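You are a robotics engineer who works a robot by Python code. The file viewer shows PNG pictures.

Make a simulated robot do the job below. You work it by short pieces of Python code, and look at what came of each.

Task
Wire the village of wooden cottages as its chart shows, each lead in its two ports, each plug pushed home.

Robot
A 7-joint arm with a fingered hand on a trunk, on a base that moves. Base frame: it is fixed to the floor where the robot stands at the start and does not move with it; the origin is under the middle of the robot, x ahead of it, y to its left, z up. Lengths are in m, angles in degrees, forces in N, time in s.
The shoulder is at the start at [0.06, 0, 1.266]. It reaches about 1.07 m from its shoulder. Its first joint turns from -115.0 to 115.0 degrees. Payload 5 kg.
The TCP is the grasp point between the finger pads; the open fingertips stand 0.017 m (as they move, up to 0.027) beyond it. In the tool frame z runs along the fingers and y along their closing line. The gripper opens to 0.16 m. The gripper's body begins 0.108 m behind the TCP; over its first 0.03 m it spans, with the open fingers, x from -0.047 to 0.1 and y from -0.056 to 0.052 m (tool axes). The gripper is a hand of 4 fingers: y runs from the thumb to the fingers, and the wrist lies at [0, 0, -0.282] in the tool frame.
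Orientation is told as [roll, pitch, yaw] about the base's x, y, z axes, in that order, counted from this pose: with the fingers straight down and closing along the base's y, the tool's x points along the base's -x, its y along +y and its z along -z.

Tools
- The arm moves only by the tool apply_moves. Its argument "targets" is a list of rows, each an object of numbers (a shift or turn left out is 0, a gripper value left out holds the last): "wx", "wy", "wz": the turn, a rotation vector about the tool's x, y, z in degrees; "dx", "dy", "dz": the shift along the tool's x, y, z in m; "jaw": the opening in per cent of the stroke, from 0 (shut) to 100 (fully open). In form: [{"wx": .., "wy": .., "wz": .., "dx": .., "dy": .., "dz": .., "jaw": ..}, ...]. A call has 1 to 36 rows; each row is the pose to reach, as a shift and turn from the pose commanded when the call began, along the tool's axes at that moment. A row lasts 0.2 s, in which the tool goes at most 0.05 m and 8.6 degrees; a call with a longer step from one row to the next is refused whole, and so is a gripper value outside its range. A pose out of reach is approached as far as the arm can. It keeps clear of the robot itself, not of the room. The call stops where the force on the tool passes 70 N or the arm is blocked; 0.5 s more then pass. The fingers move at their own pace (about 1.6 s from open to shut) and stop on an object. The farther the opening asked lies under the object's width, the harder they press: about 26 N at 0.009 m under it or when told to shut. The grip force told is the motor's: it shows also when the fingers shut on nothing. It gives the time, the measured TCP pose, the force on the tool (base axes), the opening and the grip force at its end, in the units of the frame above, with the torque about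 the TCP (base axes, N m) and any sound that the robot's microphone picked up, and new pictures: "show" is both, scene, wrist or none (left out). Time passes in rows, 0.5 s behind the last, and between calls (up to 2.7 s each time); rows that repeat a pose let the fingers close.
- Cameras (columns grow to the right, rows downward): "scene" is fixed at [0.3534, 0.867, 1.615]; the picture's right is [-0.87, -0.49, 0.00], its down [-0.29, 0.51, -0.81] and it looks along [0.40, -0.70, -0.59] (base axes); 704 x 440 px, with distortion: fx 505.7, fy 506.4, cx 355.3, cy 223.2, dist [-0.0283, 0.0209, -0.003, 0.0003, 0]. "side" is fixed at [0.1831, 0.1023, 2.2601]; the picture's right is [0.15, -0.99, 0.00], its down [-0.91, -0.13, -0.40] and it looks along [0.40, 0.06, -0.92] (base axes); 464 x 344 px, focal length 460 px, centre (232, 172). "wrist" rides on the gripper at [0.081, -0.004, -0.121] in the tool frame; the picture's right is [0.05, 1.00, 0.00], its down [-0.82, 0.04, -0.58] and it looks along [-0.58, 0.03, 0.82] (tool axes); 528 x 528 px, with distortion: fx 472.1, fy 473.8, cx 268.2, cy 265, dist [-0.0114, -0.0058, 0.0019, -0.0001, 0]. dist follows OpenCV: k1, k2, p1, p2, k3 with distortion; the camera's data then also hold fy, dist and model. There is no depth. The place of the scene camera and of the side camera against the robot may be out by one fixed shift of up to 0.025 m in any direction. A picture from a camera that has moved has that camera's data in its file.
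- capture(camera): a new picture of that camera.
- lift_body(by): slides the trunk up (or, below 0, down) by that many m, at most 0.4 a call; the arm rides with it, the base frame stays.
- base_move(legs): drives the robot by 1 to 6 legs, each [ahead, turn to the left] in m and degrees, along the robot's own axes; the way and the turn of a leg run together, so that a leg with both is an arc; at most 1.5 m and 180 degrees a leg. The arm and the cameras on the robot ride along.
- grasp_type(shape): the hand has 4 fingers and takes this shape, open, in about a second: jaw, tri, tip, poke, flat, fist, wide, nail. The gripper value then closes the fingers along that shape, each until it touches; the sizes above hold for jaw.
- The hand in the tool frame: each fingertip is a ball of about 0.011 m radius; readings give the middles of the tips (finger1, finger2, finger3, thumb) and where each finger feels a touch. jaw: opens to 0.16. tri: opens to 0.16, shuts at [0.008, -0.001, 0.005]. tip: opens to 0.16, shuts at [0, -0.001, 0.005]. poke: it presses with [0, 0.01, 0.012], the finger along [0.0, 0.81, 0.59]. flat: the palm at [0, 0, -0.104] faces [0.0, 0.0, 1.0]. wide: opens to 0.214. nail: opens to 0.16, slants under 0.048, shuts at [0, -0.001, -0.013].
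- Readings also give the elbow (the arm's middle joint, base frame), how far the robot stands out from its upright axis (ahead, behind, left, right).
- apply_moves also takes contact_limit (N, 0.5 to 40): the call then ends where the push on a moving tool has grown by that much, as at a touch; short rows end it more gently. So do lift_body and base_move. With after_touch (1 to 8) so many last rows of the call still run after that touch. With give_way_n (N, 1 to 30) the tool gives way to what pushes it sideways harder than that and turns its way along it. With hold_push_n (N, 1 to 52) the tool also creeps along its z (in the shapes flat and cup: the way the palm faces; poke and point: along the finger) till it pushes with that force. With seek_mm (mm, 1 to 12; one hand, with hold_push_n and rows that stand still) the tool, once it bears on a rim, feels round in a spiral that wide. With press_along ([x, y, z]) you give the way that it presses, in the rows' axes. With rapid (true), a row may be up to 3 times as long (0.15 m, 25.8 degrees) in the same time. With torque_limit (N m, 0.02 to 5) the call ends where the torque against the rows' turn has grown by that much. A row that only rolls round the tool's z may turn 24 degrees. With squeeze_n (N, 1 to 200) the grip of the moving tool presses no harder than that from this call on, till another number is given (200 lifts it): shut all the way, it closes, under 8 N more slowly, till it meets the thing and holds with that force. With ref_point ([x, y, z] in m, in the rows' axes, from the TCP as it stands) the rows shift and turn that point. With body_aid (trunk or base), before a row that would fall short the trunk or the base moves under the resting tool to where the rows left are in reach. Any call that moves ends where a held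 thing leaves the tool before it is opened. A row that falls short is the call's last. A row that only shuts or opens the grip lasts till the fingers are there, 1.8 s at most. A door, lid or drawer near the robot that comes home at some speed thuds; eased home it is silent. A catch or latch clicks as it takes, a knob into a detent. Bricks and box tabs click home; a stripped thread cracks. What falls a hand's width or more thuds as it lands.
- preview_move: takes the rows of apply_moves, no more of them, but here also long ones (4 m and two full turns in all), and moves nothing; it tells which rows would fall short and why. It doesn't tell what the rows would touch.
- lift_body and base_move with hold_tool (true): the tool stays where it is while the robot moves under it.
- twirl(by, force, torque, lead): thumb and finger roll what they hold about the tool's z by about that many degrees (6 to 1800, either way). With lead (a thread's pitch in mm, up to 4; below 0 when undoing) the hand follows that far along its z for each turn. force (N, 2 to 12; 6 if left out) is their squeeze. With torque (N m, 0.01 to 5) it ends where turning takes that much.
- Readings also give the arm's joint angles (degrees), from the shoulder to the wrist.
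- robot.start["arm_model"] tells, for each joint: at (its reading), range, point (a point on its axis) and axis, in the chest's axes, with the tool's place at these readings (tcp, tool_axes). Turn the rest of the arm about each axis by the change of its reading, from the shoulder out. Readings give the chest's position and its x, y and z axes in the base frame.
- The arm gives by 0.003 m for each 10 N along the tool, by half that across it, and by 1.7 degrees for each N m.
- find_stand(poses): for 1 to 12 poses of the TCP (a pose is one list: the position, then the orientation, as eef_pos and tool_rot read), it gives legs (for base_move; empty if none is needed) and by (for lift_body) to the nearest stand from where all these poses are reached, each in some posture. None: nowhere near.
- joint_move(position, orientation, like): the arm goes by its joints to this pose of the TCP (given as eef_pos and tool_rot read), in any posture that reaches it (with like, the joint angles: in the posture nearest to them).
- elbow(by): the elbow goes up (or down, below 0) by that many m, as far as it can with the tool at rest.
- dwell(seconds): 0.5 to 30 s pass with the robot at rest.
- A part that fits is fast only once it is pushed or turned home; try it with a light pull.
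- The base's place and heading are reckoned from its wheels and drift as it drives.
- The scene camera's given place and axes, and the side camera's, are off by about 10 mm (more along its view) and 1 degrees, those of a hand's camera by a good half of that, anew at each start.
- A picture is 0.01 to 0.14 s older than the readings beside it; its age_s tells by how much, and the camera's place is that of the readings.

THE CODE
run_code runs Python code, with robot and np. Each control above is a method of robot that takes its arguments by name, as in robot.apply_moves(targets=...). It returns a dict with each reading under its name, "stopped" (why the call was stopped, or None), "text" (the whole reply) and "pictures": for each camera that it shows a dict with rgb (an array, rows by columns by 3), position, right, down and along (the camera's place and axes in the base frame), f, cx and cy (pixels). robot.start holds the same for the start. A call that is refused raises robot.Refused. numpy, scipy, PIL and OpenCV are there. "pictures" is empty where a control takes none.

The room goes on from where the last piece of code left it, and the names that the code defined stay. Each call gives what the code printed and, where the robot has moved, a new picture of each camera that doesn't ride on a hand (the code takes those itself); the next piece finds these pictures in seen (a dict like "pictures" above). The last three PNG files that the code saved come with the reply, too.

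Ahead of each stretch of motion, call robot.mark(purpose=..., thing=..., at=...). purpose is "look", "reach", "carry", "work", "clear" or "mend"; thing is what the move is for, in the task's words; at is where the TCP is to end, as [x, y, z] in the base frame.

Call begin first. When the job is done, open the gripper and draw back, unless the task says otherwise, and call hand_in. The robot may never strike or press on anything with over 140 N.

Request:
begin()

```text
The code runs in /workdir/runs/start0.
time_s: 0.0
eef_pos: [0.4657, -0.242, 1.1585]
tool_rot: [0.1, 0.0, 0.0]
wrist_force: [0.6, -0.2, 0.1]
wrist_torque: [0.03, -0.01, -0.02]
opening: 0.1597
finger_force: 0.1
shape: jaw
fingertips: [[0.0303, 0.0898, 0.0071], [0.0, 0.0898, 0.0076], [-0.0305, 0.0899, 0.0069], [0.0004, -0.0923, 0.0051]]
joint angles: [11.9, 14.1, -21.2, 111.8, -11.4, 64.7, -143.6]
elbow: [0.1869, -0.0447, 1.6324]
trunk travel left (down, up): [-0.875, 0.115]
robot x, y, heading: [0.0, -0.0023, -0.2]
stands out: [0.532, 0.302, 0.345, 0.349]
chest position: [-0.0009, -0.0004, 1.2668]
chest axes: [[1.0, 0.0, 0.0], [0.0, 1.0, 0.0], [0.0, 0.0, 1.0]]
at 0 s; pictures: scene, side
```

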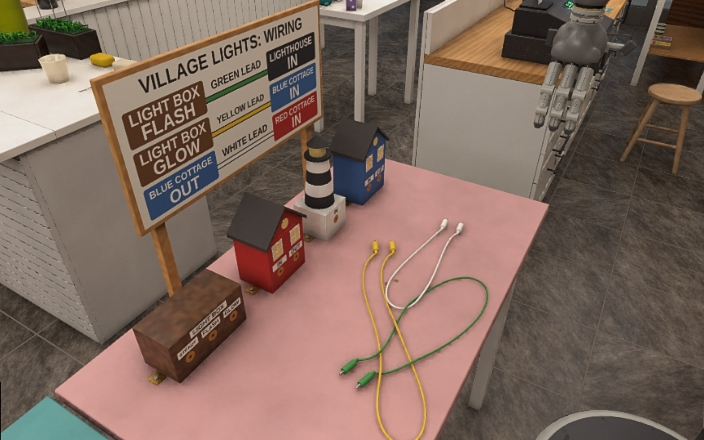

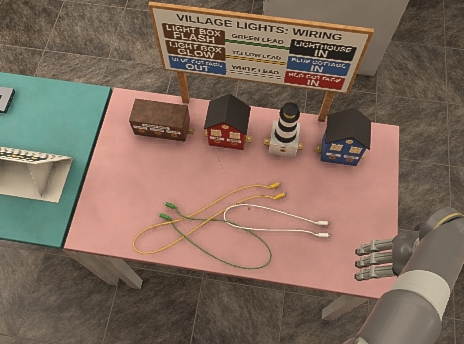

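```python
from PIL import Image
import cv2, json
print(robot.start.keys())
print(robot.start['text'])
print(robot.start['arm_model'])
for k,p in robot.start['pictures'].items():
    print(k,{a:b for a,b in p.items() if a!='rgb'})
w=robot.capture(camera='wrist')
print(w.keys())
pw=w['pictures']['wrist']
print({a:b for a,b in pw.items() if a!='rgb'})
def save(rgb,name,box=None,s=2):
    im=Image.fromarray(rgb)
    if box: im=im.crop(box)
    im=im.resize((int(im.width*s),int(im.height*s)),Image.LANCZOS)
    im.save(name)
S0=robot.start['pictures']['scene']; D0=robot.start['pictures']['side']
save(S0['rgb'],'scene.png',(90,0,560,440),3)
save(D0['rgb'],'side.png',(100,0,420,300),4)
save(pw['rgb'],'wrist.png',None,2)
```

```text
dict_keys(['stopped', 'text', 'time_s', 'eef_pos', 'tool_rot', 'wrist_force', 'wrist_torque', 'opening', 'finger_force', 'shape', 'fingertips', 'joint angles', 'elbow', 'trunk travel left (down, up)', 'robot x, y, heading', 'stands out', 'chest position', 'chest axes', 'pictures', 'arm_model'])
time_s: 0.0
eef_pos: [0.4657, -0.242, 1.1585]
tool_rot: [0.1, 0.0, 0.0]
wrist_force: [0.6, -0.2, 0.1]
wrist_torque: [0.03, -0.01, -0.02]
opening: 0.1597
finger_force: 0.1
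shape: jaw
fingertips: [[0.0303, 0.0898, 0.0071], [0.0, 0.0898, 0.0076], [-0.0305, 0.0899, 0.0069], [0.0004, -0.0923, 0.0051]]
joint angles: [11.9, 14.1, -21.2, 111.8, -11.4, 64.7, -143.6]
elbow: [0.1869, -0.0447, 1.6324]
trunk travel left (down, up): [-0.875, 0.115]
robot x, y, heading: [0.0, -0.0023, -0.2]
stands out: [0.532, 0.302, 0.345, 0.349]
chest position: [-0.0009, -0.0004, 1.2668]
chest axes: [[1.0, 0.0, 0.0], [0.0, 1.0, 0.0], [0.0, 0.0, 1.0]]
{'at': [11.92, 14.07, -21.19, 111.81, -11.43, 64.67, -143.61], 'range': [[-112.0, 112.0], [-18.0, 155.0], [-147.0, 147.0], [2.0, 147.0], [-164.0, 164.0], [-164.0, 164.0], [-172.0, 172.0]], 'point': [[0.06, 0.0, -0.0999], [0.0599, 0.0, 0.0001], [0.0876, -0.0058, 0.1126], [0.184, -0.0408, 0.3664], [0.2881, -0.1114, 0.3269], [0.4656, -0.2405, 0.1743], [0.4656, -0.2405, 0.1043]], 'axis': [[0.0, 0.0, -1.0], [0.2065, 0.9785, 0.0], [0.2378, -0.0502, 0.97], [0.5356, 0.8399, -0.0879], [0.6639, -0.4831, -0.5709], [0.6972, 0.5137, -0.5001], [0.0001, 0.0, -1.0]], 'slides': [False, False, False, False, False, False, False], 'tcp': [0.4656, -0.2405, -0.1075], 'tool_axes': [[-1.0, 0.0001, -0.0001], [0.0001, 1.0, 0.0], [0.0001, 0.0, -1.0]]}
scene {'position': array([0.3534, 0.867 , 1.615 ]), 'right': array([-0.8696, -0.4937,  0.    ]), 'down': array([-0.2913,  0.5131, -0.8074]), 'along': array([ 0.3986, -0.7021, -0.59  ]), 'f': 505.7, 'cx': 355.3, 'cy': 223.2, 'fy': 506.4, 'dist': array([-0.0283,  0.0209, -0.003 ,  0.0003,  0.    ]), 'model': 'radial', 'age_s': 0.042}
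wrist {'position': array([ 0.3848, -0.2444,  1.2793]), 'right': array([-5.140e-02,  9.987e-01,  2.000e-04]), 'down': array([0.8155, 0.0418, 0.5773]), 'along': array([ 0.5765,  0.0299, -0.8166]), 'f': 472.1, 'cx': 268.2, 'cy': 265.0, 'fy': 473.8, 'dist': array([-0.0114, -0.0058,  0.0019, -0.0001,  0.    ]), 'model': 'radial', 'age_s': 0.047}
side {'position': array([0.1831, 0.1023, 2.2601]), 'right': array([ 0.1465, -0.9892,  0.    ]), 'down': array([-0.9052, -0.134 , -0.4033]), 'along': array([ 0.399 ,  0.0591, -0.9151]), 'f': 460.0, 'cx': 232.0, 'cy': 172.0, 'age_s': 0.052}
dict_keys(['stopped', 'text', 'taken', 'pictures'])
{'position': array([ 0.3848, -0.2444,  1.2793]), 'right': array([-5.140e-02,  9.987e-01,  2.000e-04]), 'down': array([0.8155, 0.0418, 0.5773]), 'along': array([ 0.5765,  0.0299, -0.8166]), 'f': 472.1, 'cx': 268.2, 'cy': 265.0, 'fy': 473.8, 'dist': array([-0.0114, -0.0058,  0.0019, -0.0001,  0.    ]), 'model': 'radial', 'age_s': 0.047}
at 0 s; pictures: scene.png, side.png, wrist.png
```

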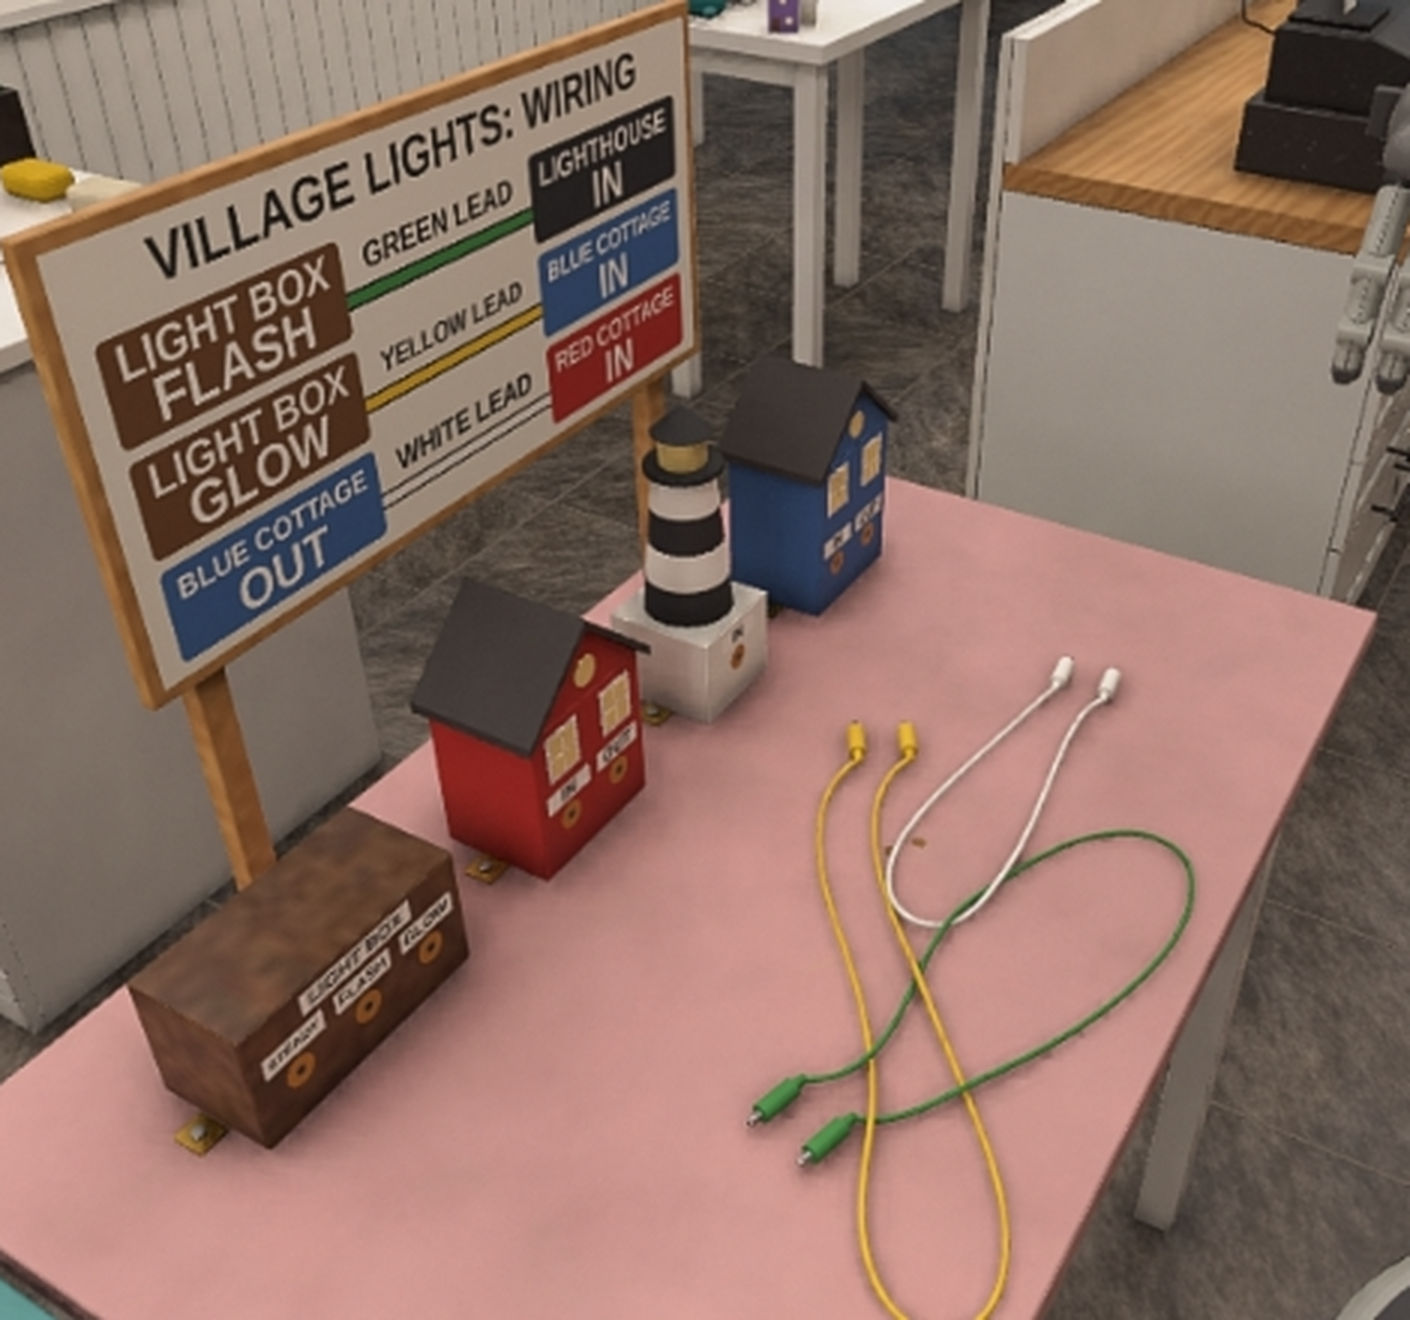

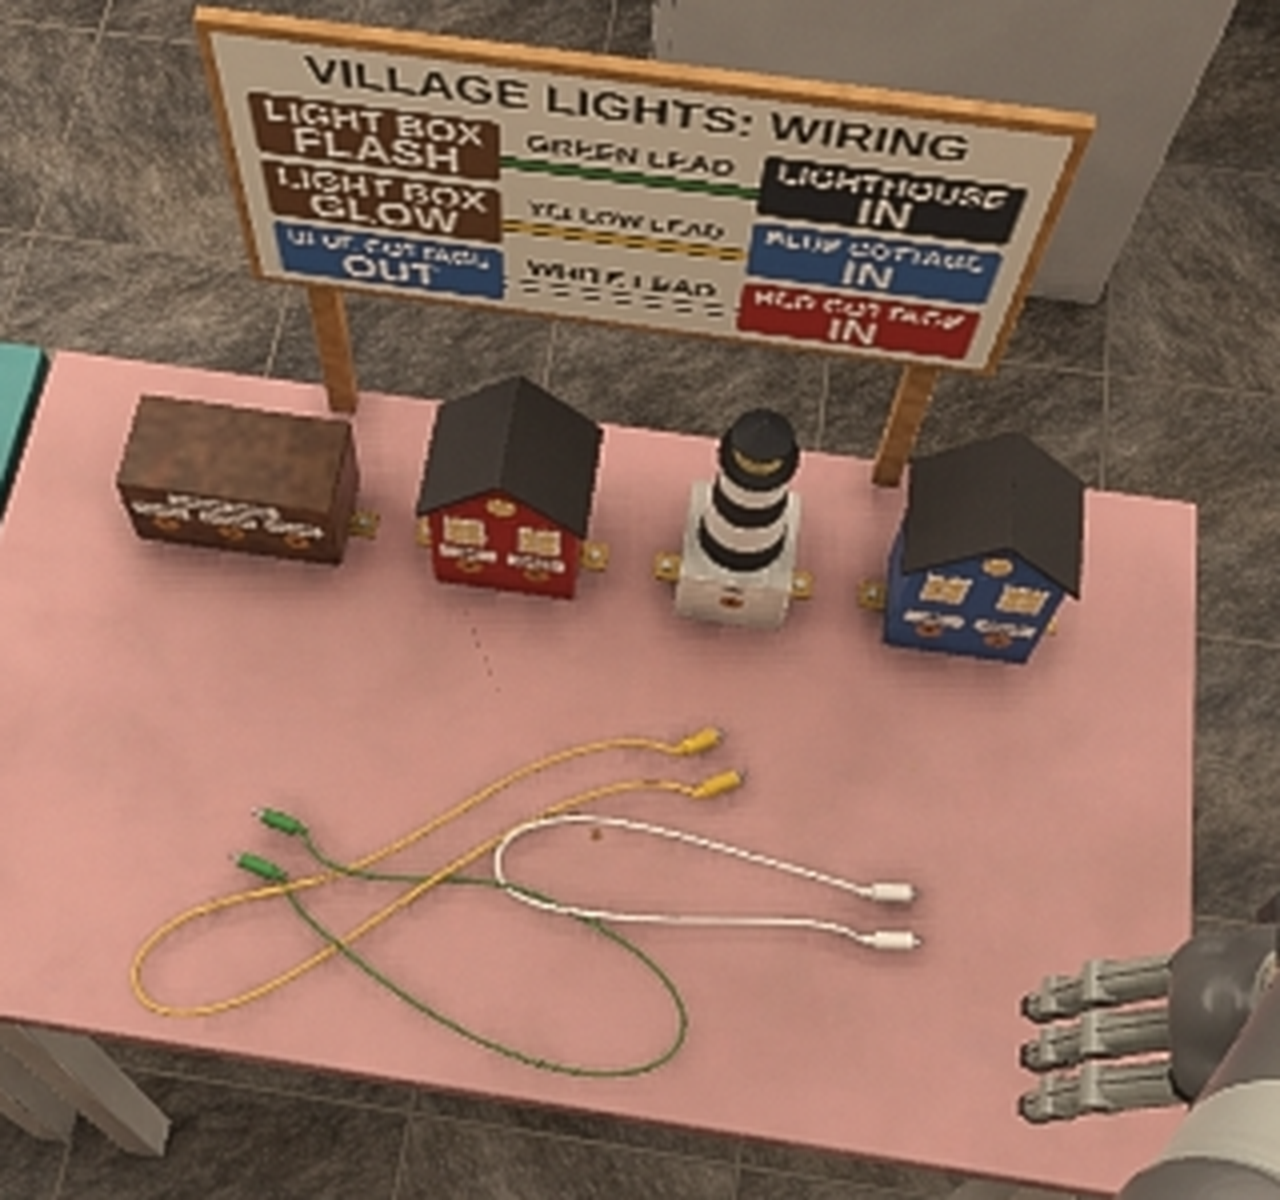

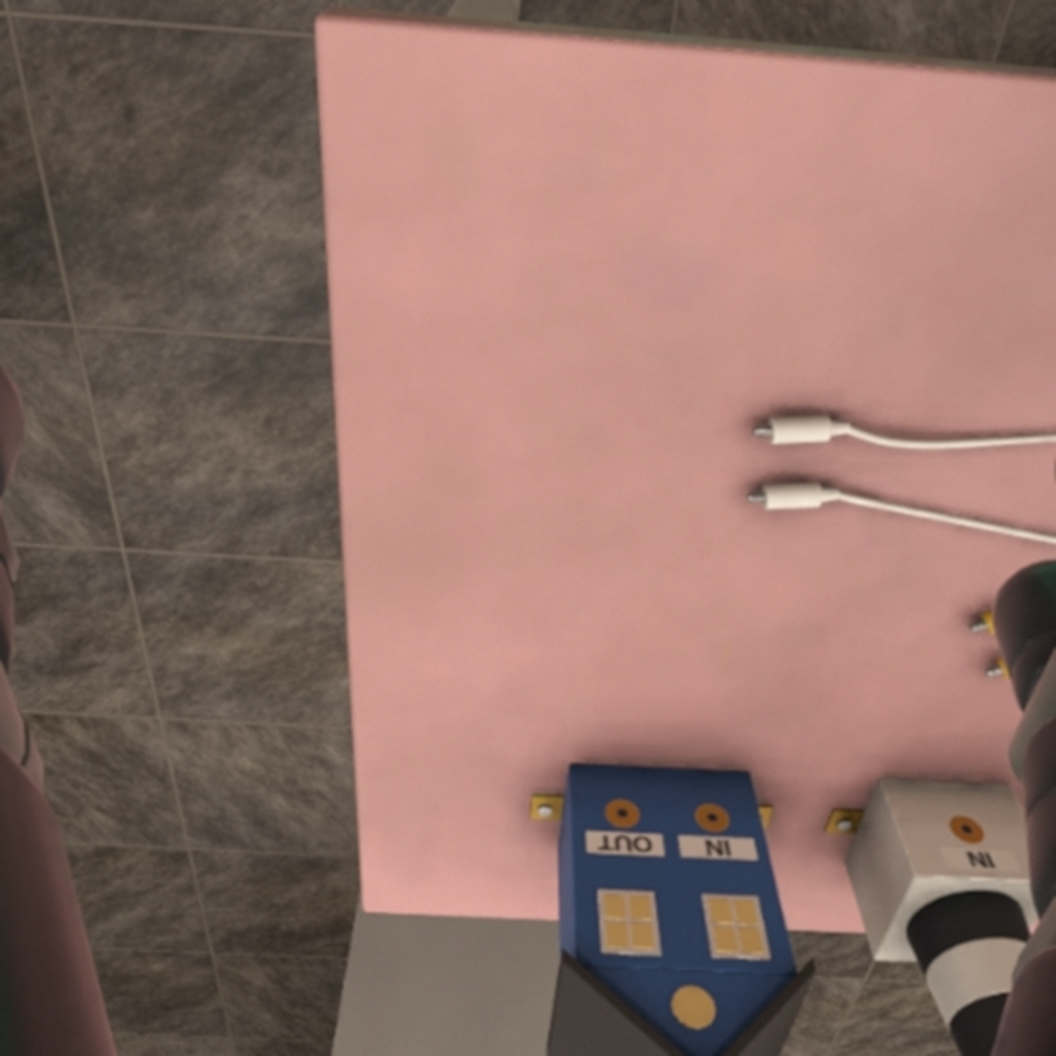

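```python
from scipy.spatial.transform import Rotation as Rot
from scipy.optimize import least_squares
from PIL import ImageDraw
def cap(cam,n=6):
    ps=[robot.capture(camera=cam)['pictures'][cam] for _ in range(n)]
    p=dict(ps[-1]); p['rgb']=np.mean([q['rgb'].astype(float) for q in ps],0).round().astype(np.uint8)
    return p
def Kd(p):
    K=np.array([[p['f'],0,p['cx']],[0,p.get('fy',p['f']),p['cy']],[0,0,1.]])
    return K,np.array(p.get('dist',np.zeros(5)),float)
def Rc(p): return np.array([p['right'],p['down'],p['along']])
def ray(p,uv):
    K,d=Kd(p); x=cv2.undistortPoints(np.array([[uv]],float),K,d)[0,0]
    v=Rc(p).T@np.array([x[0],x[1],1.]); return np.array(p['position']),v/np.linalg.norm(v)
def proj(p,X):
    K,d=Kd(p); X=np.atleast_2d(X); Y=(X-p['position'])@Rc(p).T
    return cv2.projectPoints(Y,np.zeros(3),np.zeros(3),K,d)[0][:,0].squeeze()
def tri(obs):
    A=np.zeros((3,3));b=np.zeros(3)
    for p,uv in obs:
        o,v=ray(p,uv);M=np.eye(3)-np.outer(v,v);A+=M;b+=M@o
    X=np.linalg.solve(A,b)
    return X,[np.round(proj(p,X)-uv,1) for p,uv in obs]
def onz(p,uv,z):
    o,v=ray(p,uv);return o+v*(z-o[2])/v[2]
def zoom(p,name,box,s,step=10,pts=None):
    rgb=p['rgb'] if isinstance(p,dict) else p
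    im=Image.fromarray(rgb).crop(box); im=im.resize((im.width*s,im.height*s),Image.BICUBIC)
    d=ImageDraw.Draw(im)
    for u in range((box[0]//step+1)*step,box[2],step):
        x=(u-box[0]+.5)*s; d.line([x,0,x,8],fill=(0,255,255)); d.text((x+2,8),str(u),fill=(0,255,255))
    for v in range((box[1]//step+1)*step,box[3],step):
        y=(v-box[1]+.5)*s; d.line([0,y,8,y],fill=(0,255,255)); d.text((10,y-5),str(v),fill=(0,255,255))
    if pts is not None:
        for u,v in np.atleast_2d(pts):
            x=(u-box[0]+.5)*s;y=(v-box[1]+.5)*s
            d.line([x-4,y,x+4,y],fill=(255,0,255));d.line([x,y-4,x,y+4],fill=(255,0,255))
    if name: im.save(name)
    return im
np.set_printoptions(precision=4,suppress=True,linewidth=160)
S0=cap('scene');D0=cap('side');W0=cap('wrist')
zoom(S0,'a.png',(130,230,320,400),7)
zoom(S0,'b.png',(290,150,480,270),7)
zoom(W0,'c.png',(260,190,528,480),5)
```

```text
at 0 s; pictures: a.png, b.png, c.png
```

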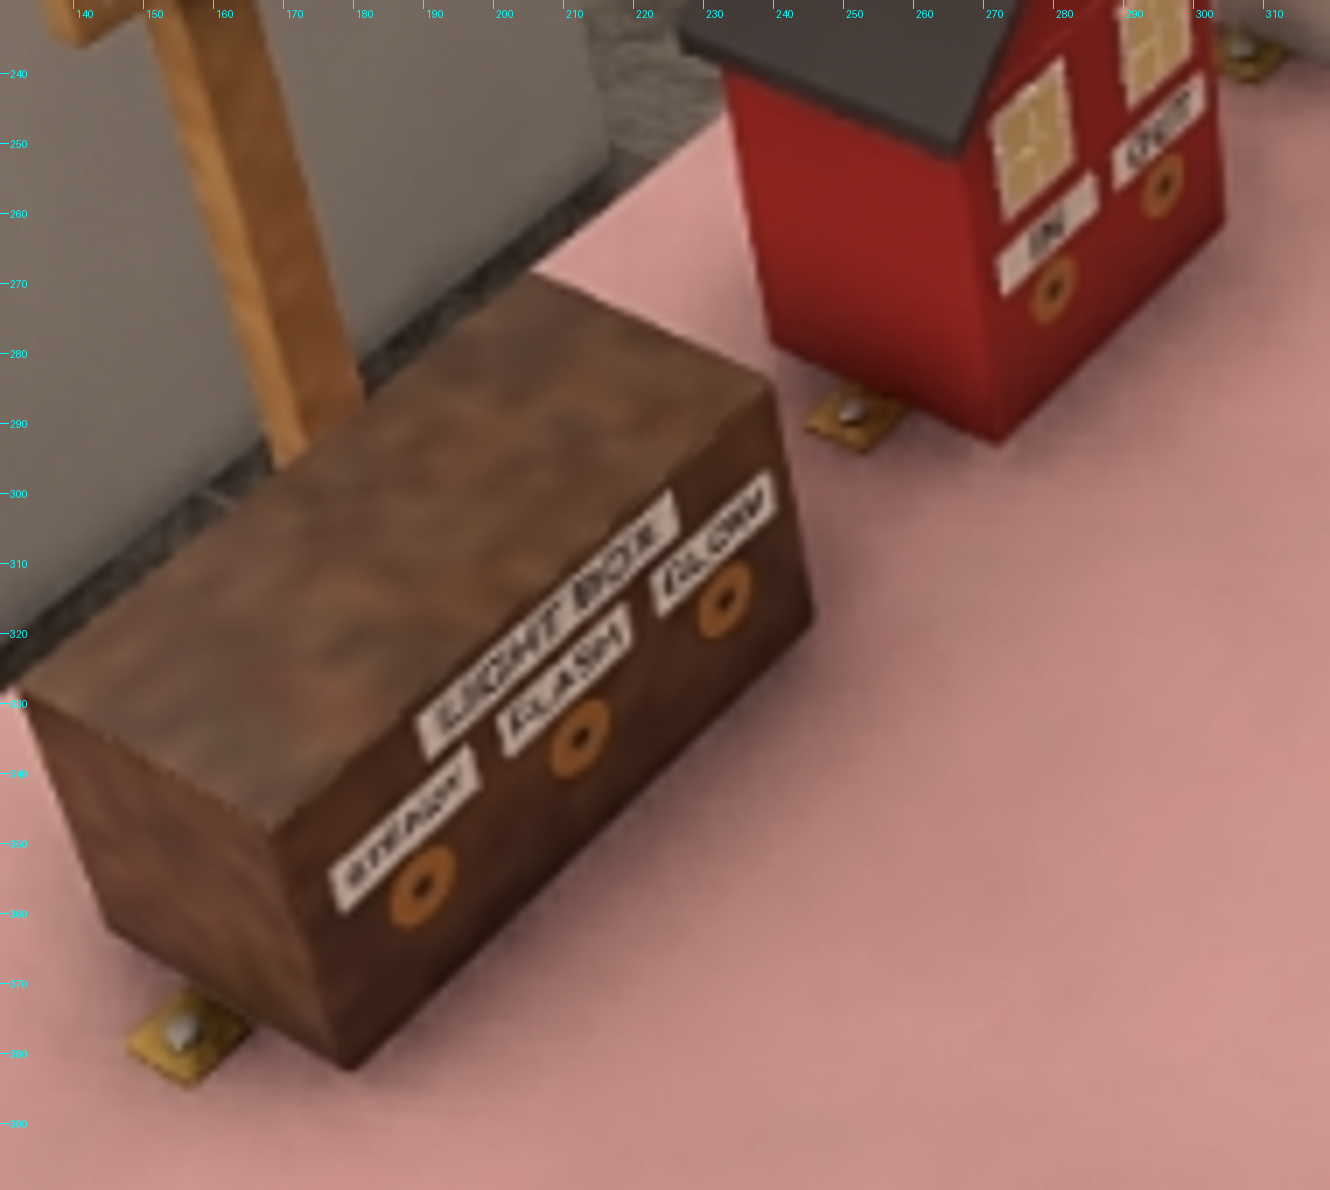

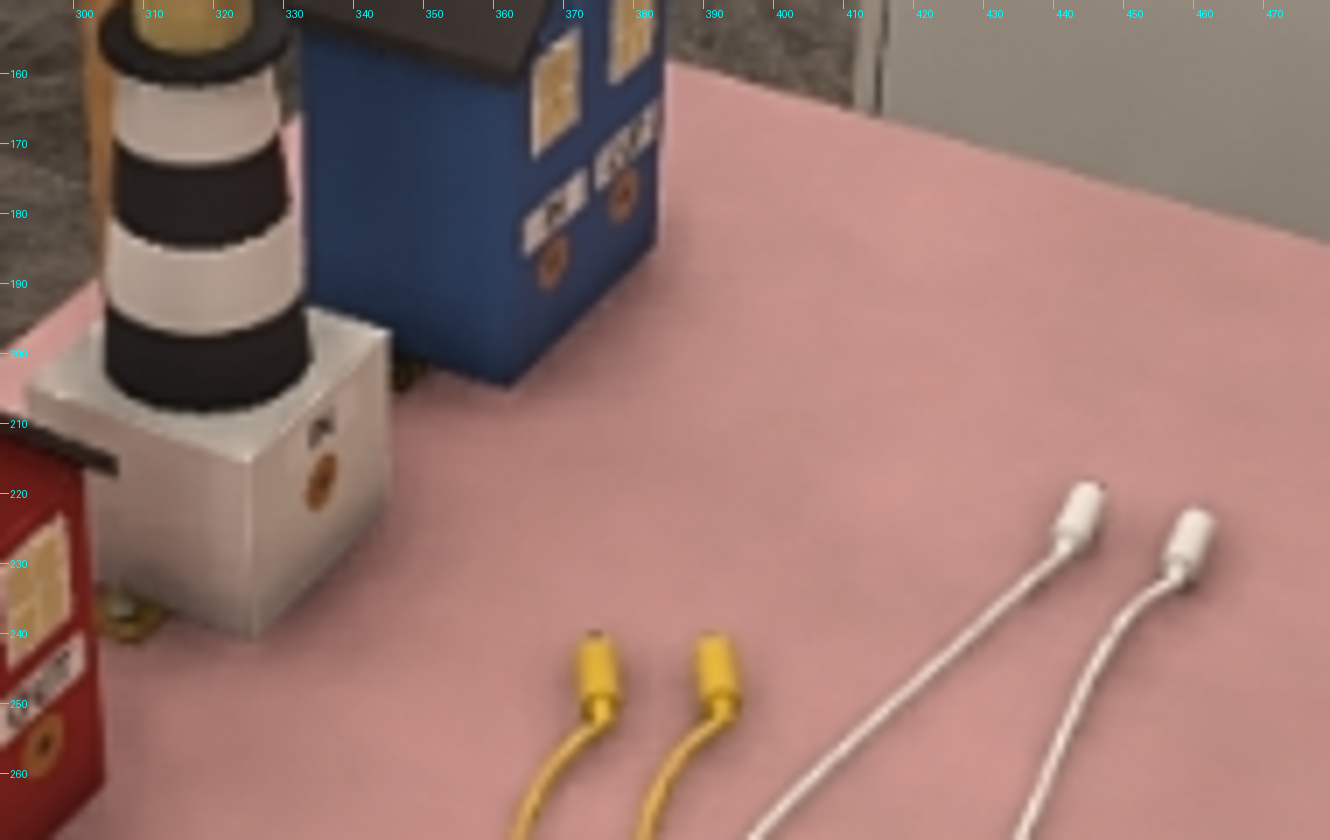

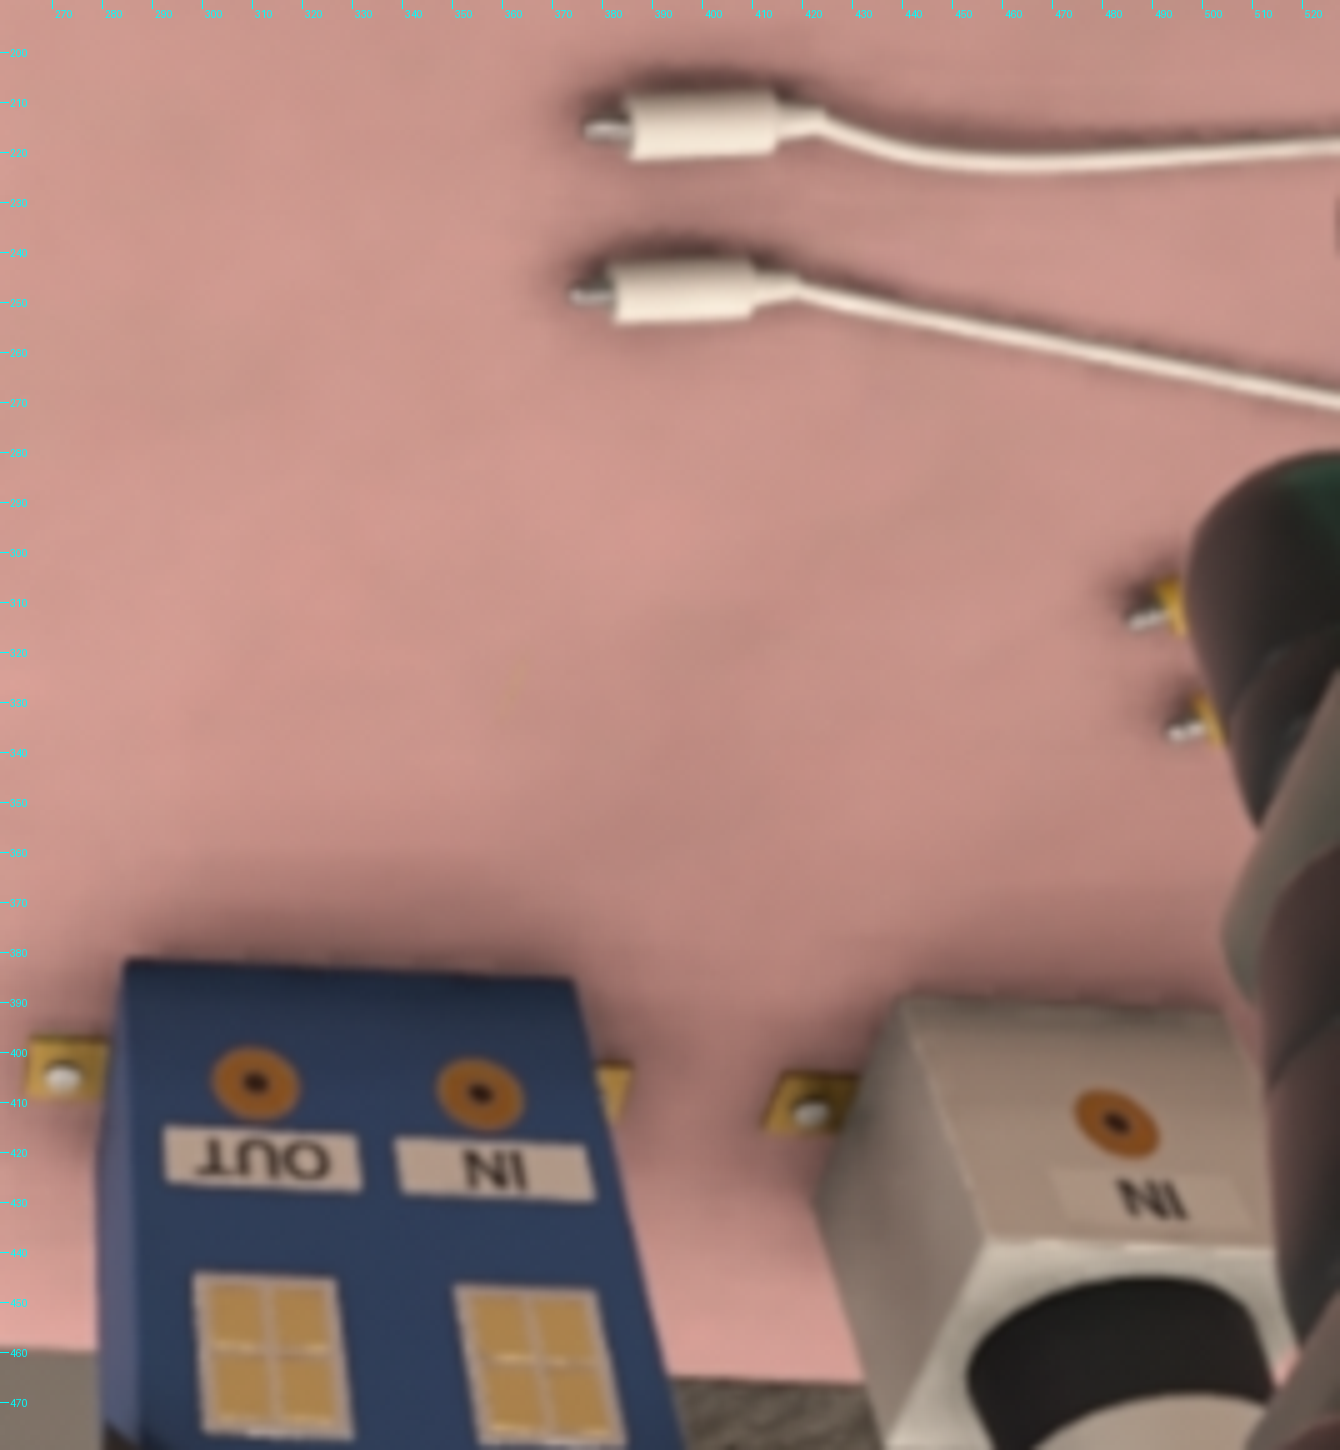

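```python
zoom(D0,'a.png',(120,90,380,175),6)
zoom(D0,'b.png',(125,170,340,280),7)
zoom(S0,'c.png',(330,260,500,440),7)
```

```text
at 0 s; pictures: a.png, b.png, c.png
```

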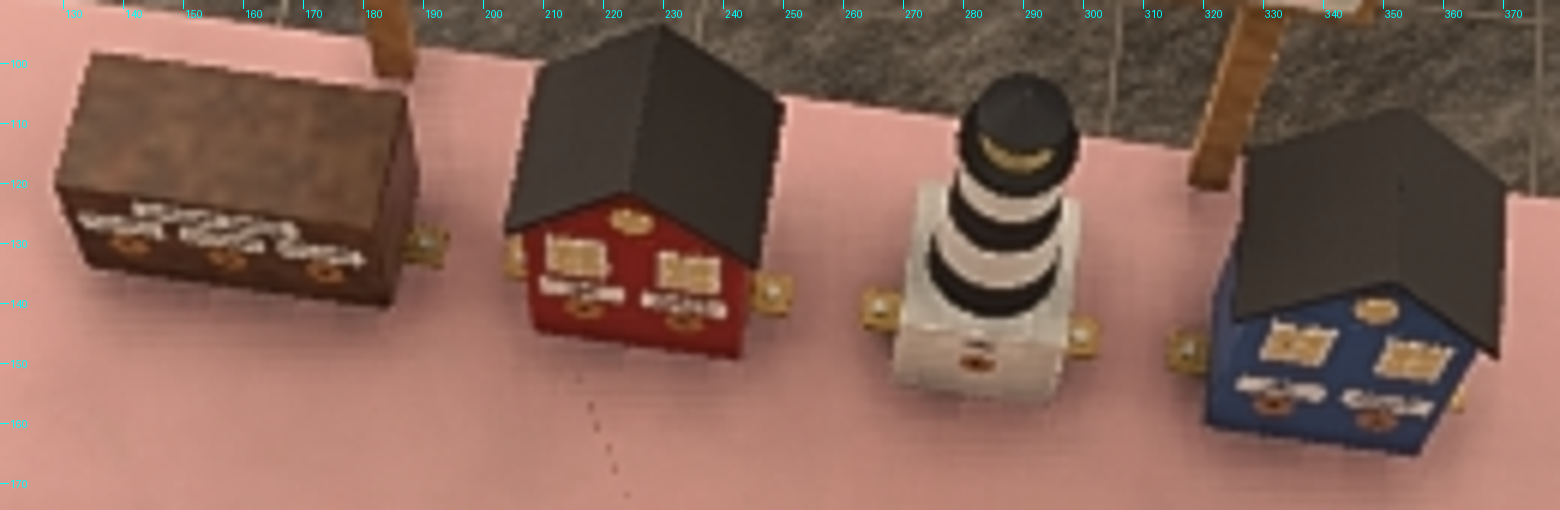

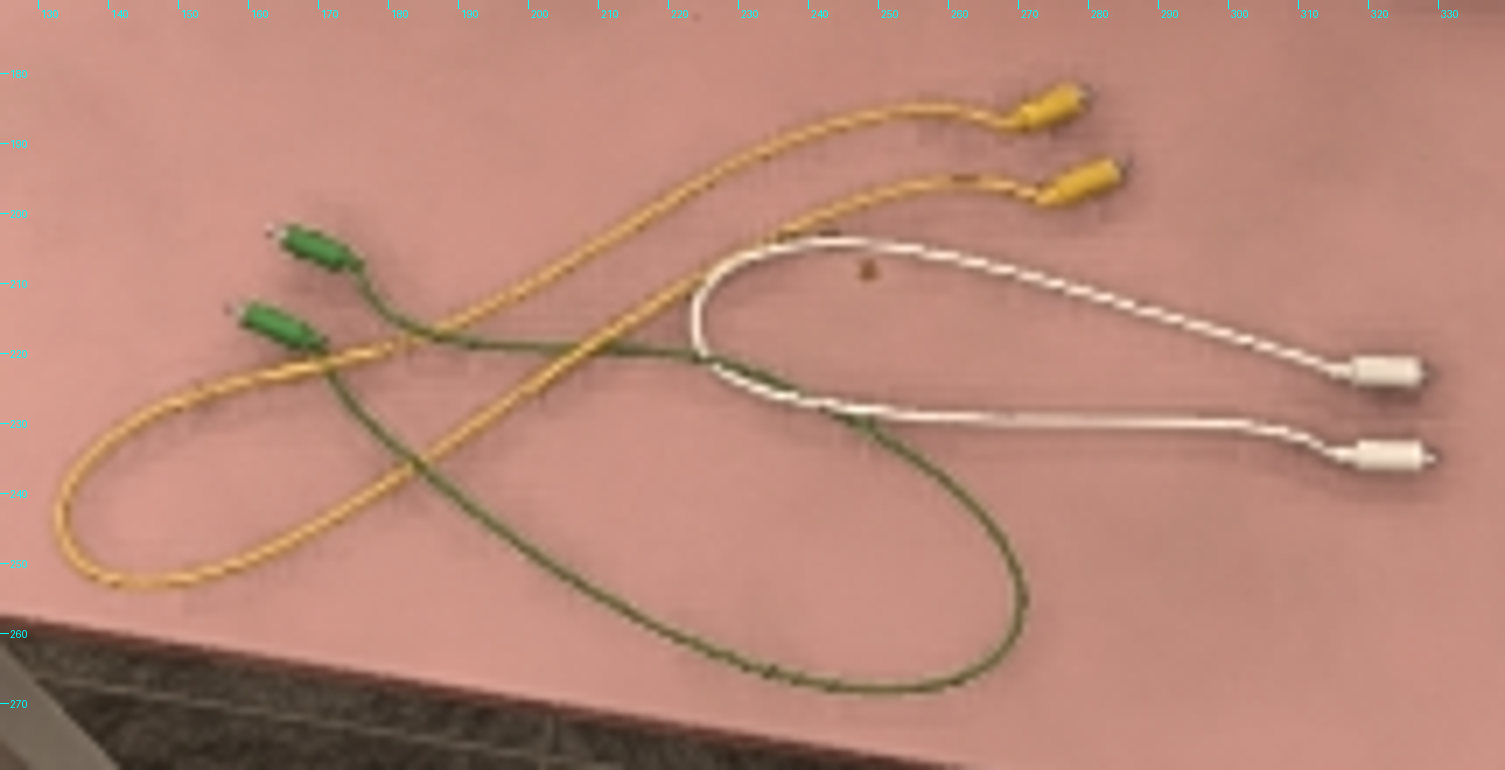

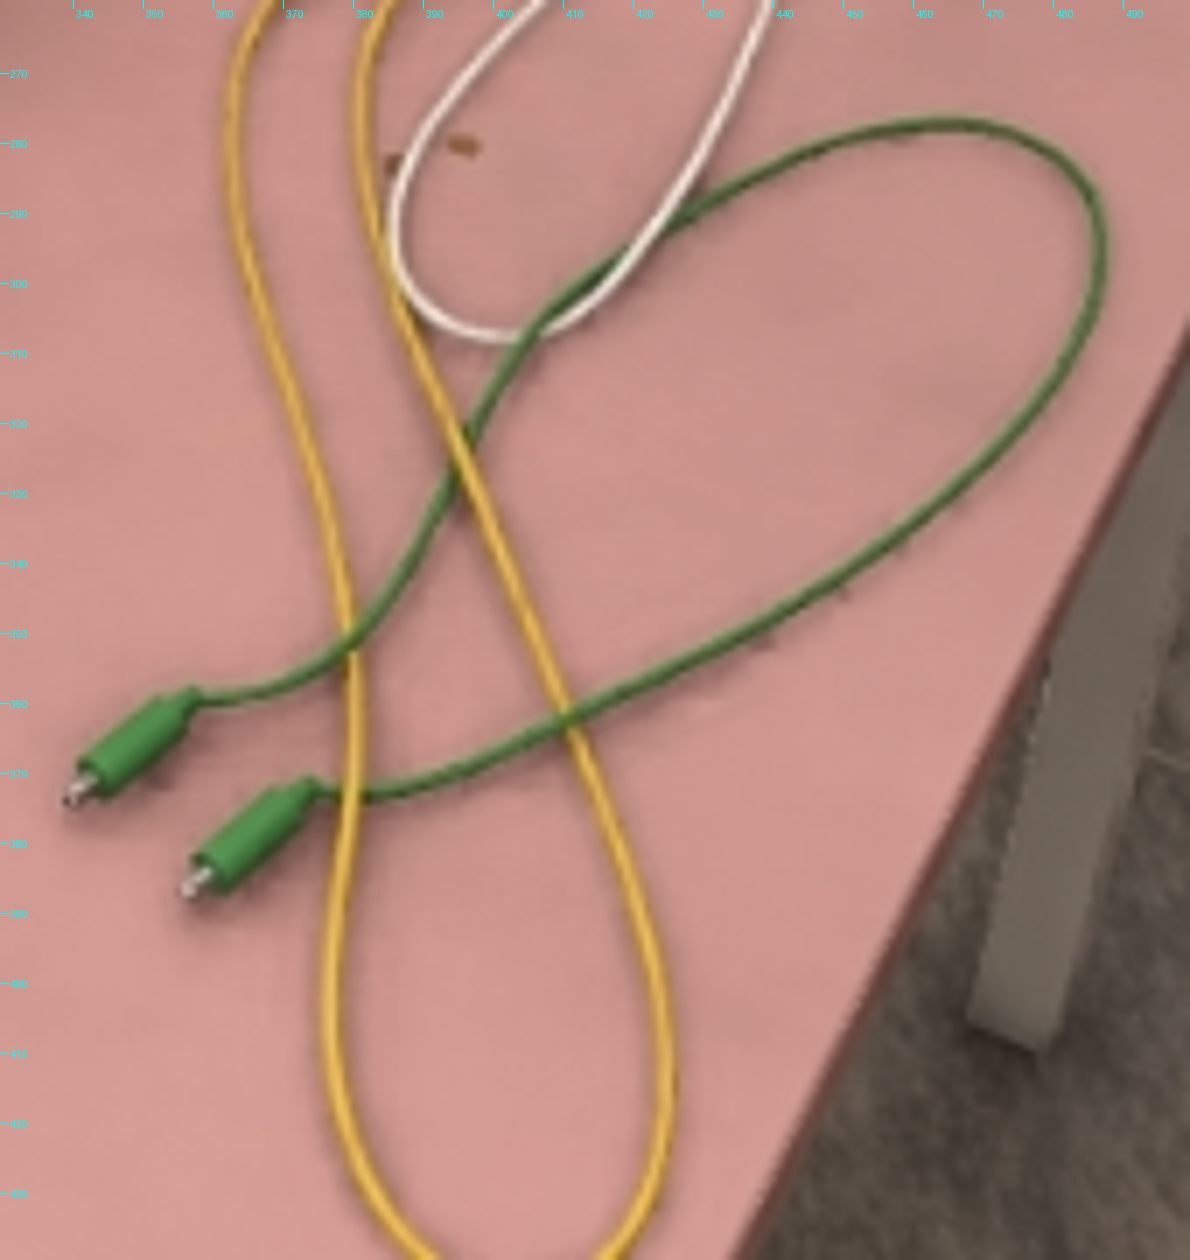

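```python
def px(box,s): return lambda x,y: np.array([box[0]+x/s-.5,box[1]+y/s-.5])
sa=px((130,230),7); sb=px((290,150),7); wc=px((260,190),5); da=px((120,90),6); db=px((125,170),7); sc=px((330,260),7)
OBS={
'STEADY':dict(S=sa(422,887),D=da(131,245)),
'FLASH':dict(S=sa(581,738),D=da(227,259)),
'GLOW':dict(S=sa(724,600),D=da(325,271)),
'RIN':dict(S=sa(1053,289),D=da(584,307)),
'ROUT':dict(S=sa(1163,185),D=da(684,320)),
'LIN':dict(S=sb(322,481),D=da(977,361),W=wc(1116,1124)),
'BIN':dict(S=sb(551,262),D=da(1273,403),W=wc(481,1094)),
'BOUT':dict(S=sb(622,195),D=da(1377,419),W=wc(256,1083)),
't_boxL':dict(S=sa(350,1072),D=da(90,267)),
't_boxR':dict(S=sa(815,622),D=da(390,308)),
'boxTFL':dict(S=sa(272,832),D=da(55,186)),
'boxTFR':dict(S=sa(772,385),D=da(375,228)),
'boxTBL':dict(S=sa(20,697),D=da(91,53)),
'boxTBR':dict(S=sa(530,270),D=da(404,92)),
't_redL':dict(S=sa(998,446),D=da(535,331)),
't_redR':dict(S=sa(1226,224),D=da(742,359)),
't_blueL':dict(S=sb(508,387),D=da(1207,426),W=wc(572,980)),
't_blueR':dict(S=sb(657,243),D=da(1418,455),W=wc(126,960)),
'lhTFR':dict(S=sb(391,331),W=wc(988,1240)),
'p_wA':dict(S=sb(1080,513),D=db(1387,371),W=wc(683,290)),
'p_wB':dict(S=sb(1190,540),D=db(1388,455),W=wc(703,124)),
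'p_yA':dict(S=sb(597,667),D=db(1057,104)),
'p_yB':dict(S=sb(717,667),D=db(1092,179)),
'p_gA':dict(S=sc(128,745),D=db(313,246)),
'p_gB':dict(S=sc(246,838),D=db(272,324)),
'spot':dict(S=sc(464,146),D=db(868,270)),
'redge_peak':dict(S=np.array([90+585/3-.5,622/3-.5]),D=da(627,192)),
'chartTL':dict(S=np.array([90+3/3-.5,240/3-.5]),D=np.array([100+196/4-.5,18/4-.5])),
't_cornerNR':dict(S=np.array([90+1376/3-.5,612/3-.5]),W=np.array([316/2-.5,18/2-.5])),
't_cornerFR':dict(D=np.array([100+1197/4-.5,505/4-.5]),W=np.array([362/2-.5,911/2-.5])),
}
def adj(p,x):
    q=dict(p); R=Rot.from_rotvec(x[3:6]).as_matrix()
    q['position']=np.array(p['position'])+x[:3]
    for k in('right','down','along'): q[k]=R@np.array(p[k])
    return q
names=list(OBS); cams0=dict(S=S0,D=D0,W=W0)
X0=np.array([tri([(cams0[c],uv) for c,uv in OBS[n].items()])[0] for n in names])
def res(x):
    cs={c:adj(cams0[c],x[6*i:6*i+6]) for i,c in enumerate('SDW')}
    zt=x[18]; X=x[19:].reshape(-1,3); r=[]
    for n,P in zip(names,X):
        for c,uv in OBS[n].items(): r+=list((proj(cs[c],P)-uv)/(0.5 if n not in('chartTL','redge_peak') else 1.5))
        if n.startswith('t_') or n=='spot': r.append((P[2]-zt)/0.001)
        if n.startswith('p_'): r.append((P[2]-zt-0.007)/0.001)
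    for i,(st,sr) in enumerate([(0.015,1),(0.015,1),(0.004,0.5)]):
        r+=list(x[6*i:6*i+3]/st)+list(x[6*i+3:6*i+6]/np.radians(sr))
    return np.array(r)
sol=least_squares(res,np.r_[np.zeros(18),0.85,X0.ravel()])
x=sol.x; print(sol.cost,x[18]); 
for i in range(3): print(x[6*i:6*i+3],np.degrees(x[6*i+3:6*i+6]))
P=dict(zip(names,x[19:].reshape(-1,3)))
cs={c:adj(cams0[c],x[6*i:6*i+6]) for i,c in enumerate('SDW')}
for n,a in zip(names,X0): print(n,P[n],a,[np.round(proj(cs[c],P[n])-uv,1) for c,uv in OBS[n].items()])
camx=x[:18].copy(); ZT=x[18]
```

```text
4.938303889329004 0.8743641621422156
[-0.0065  0.002  -0.0075] [ 0.0125  0.1683 -0.379 ]
[-0.0041  0.007  -0.0049] [ 0.2533  0.2511 -0.3791]
[ 0.0008 -0.0006  0.0009] [ 0.0186 -0.2     0.0505]
STEADY [0.8669 0.5175 0.9123] [0.8821 0.513  0.9098] [array([0.1, 0. ]), array([-0. , -0.2])]
FLASH [0.8646 0.4626 0.9136] [0.8801 0.4575 0.9116] [array([0., 0.]), array([-0. , -0.1])]
GLOW [0.8642 0.4074 0.9138] [0.8799 0.4019 0.9123] [array([-0., -0.]), array([0., 0.])]
RIN [0.8617 0.2628 0.9135] [0.8781 0.2561 0.9129] [array([-0., -0.]), array([0. , 0.1])]
ROUT [0.8609 0.2075 0.9134] [0.8776 0.2003 0.9131] [array([-0.1, -0.1]), array([0. , 0.2])]
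LIN [0.859  0.046  0.9121] [0.8699 0.0432 0.9127] [array([-0.2, -0.1]), array([0.3, 0.2]), array([ 0.1, -0. ])]
BIN [ 0.8559 -0.1133  0.9118] [ 0.869  -0.1175  0.9113] [array([0. , 0.2]), array([-0. ,  0.1]), array([-0. ,  0.1])]
BOUT [ 0.8546 -0.1687  0.9117] [ 0.8686 -0.1737  0.9104] [array([0.1, 0.2]), array([-0.1, -0. ]), array([-0.1,  0.1])]
t_boxL [0.8699 0.5494 0.8743] [0.8853 0.545  0.8705] [array([0.2, 0.1]), array([-0.1, -0.3])]
t_boxR [0.866  0.3752 0.8744] [0.8821 0.3694 0.8728] [array([-0.1,  0. ]), array([0.1, 0.1])]
boxTFL [0.8689 0.5496 0.9651] [0.8837 0.5456 0.9635] [array([-0., -0.]), array([0., 0.])]
boxTFR [0.8667 0.3745 0.964 ] [0.8824 0.3689 0.9637] [array([-0.2, -0.1]), array([0. , 0.3])]
boxTBL [0.9534 0.5492 0.9638] [0.9689 0.546  0.9632] [array([-0.1, -0.1]), array([0.1, 0.2])]
boxTBR [0.9511 0.3739 0.967 ] [0.9671 0.369  0.9672] [array([-0., -0.]), array([0. , 0.1])]
t_redL [0.8637 0.2928 0.8742] [0.8805 0.2858 0.8719] [array([ 0.1, -0.1]), array([-0.1, -0.1])]
t_redR [0.8616 0.1756 0.8741] [0.8793 0.1675 0.8722] [array([ 0. , -0.2]), array([-0.2,  0.1])]
t_blueL [ 0.8569 -0.0837  0.8742] [ 0.8694 -0.088   0.8733] [array([ 0.2, -0.1]), array([-0.1, -0.2]), array([-0., -0.])]
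t_blueR [ 0.8545 -0.1993  0.8746] [ 0.8685 -0.205   0.8727] [array([-0.1, -0.1]), array([-0.1, -0. ]), array([-0.1, -0.1])]
lhTFR [0.8572 0.0015 0.9475] [0.8666 0.0025 0.9481] [array([-0. , -0.1]), array([ 0., -0.])]
p_wA [ 0.6408 -0.1021  0.8816] [ 0.6501 -0.1073  0.8843] [array([0.2, 0.3]), array([-0.2,  0. ]), array([-0.1,  0.1])]
p_wB [ 0.6026 -0.1061  0.8815] [ 0.6112 -0.111   0.8851] [array([-0.1,  0.1]), array([ 0.2, -0. ]), array([ 0., -0.])]
p_yA [0.7484 0.0552 0.8814] [0.7648 0.0459 0.881 ] [array([0.1, 0.1]), array([ 0. , -0.1])]
p_yB [0.7141 0.0357 0.8814] [0.7303 0.026  0.8807] [array([0.1, 0.1]), array([ 0. , -0.2])]
p_gA [0.6329 0.3808 0.8814] [0.6467 0.373  0.8783] [array([0. , 0.1]), array([ 0.1, -0.1])]
p_gB [0.5938 0.3912 0.8816] [0.607  0.3835 0.879 ] [array([-0.1,  0.1]), array([0.2, 0. ])]
spot [0.6582 0.1318 0.8741] [0.674  0.1217 0.8717] [array([-0. , -0.2]), array([-0.2,  0.1])]
redge_peak [0.8553 0.2351 1.0582] [0.8704 0.2288 1.0599] [array([0.1, 0.1]), array([-0. , -0.2])]
chartTL [1.0079 0.4484 1.3499] [1.0192 0.4457 1.3545] [array([0.5, 0.4]), array([-0.5, -1.1])]
t_cornerNR [ 0.4385 -0.327   0.8741] [ 0.4448 -0.3247  0.8826] [array([-0.1, -0.3]), array([ 0. , -0.1])]
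t_cornerFR [ 1.024  -0.3411  0.8743] [ 1.0559 -0.352   0.8517] [array([0.3, 0.1]), array([0.1, 0. ])]
at 0 s; pictures: none, as the robot has not moved
```

```python
robot.mark(purpose='reach',thing='yellow lead plug',at=[0.714,0.036,0.885])
r=robot.grasp_type(shape='nail')
print(r['text'])
S1=cap('scene');D1=cap('side');W1=cap('wrist',2)
zoom(S1,'a.png',(490,0,680,160),7)
zoom(D1,'b.png',(320,190,464,344),7)
zoom(W1,'c.png',(0,0,528,528),2,50)
```

```text
time_s: 0.9
eef_pos: [0.4657, -0.242, 1.1585]
tool_rot: [0.1, 0.0, 0.0]
wrist_force: [0.5, 0.1, 0.1]
wrist_torque: [-0.02, 0.01, 0.02]
opening: 0.1597
finger_force: 0.0
shape: nail
fingertips: [[0.0297, 0.124, -0.0138], [0.0, 0.0898, 0.0076], [-0.0298, 0.1241, -0.0143], [0.0005, -0.0928, 0.0043]]
joint angles: [11.9, 14.1, -21.2, 111.8, -11.4, 64.7, -143.6]
elbow: [0.1869, -0.0447, 1.6324]
trunk travel left (down, up): [-0.875, 0.115]
robot x, y, heading: [0.0, -0.0023, -0.2]
stands out: [0.532, 0.302, 0.345, 0.349]
chest position: [-0.0009, -0.0004, 1.2668]
chest axes: [[1.0, 0.0, -0.0001], [0.0, 1.0, 0.0], [0.0001, 0.0, 1.0]]
at 1 s; pictures: scene, side, a.png, b.png, c.png
```

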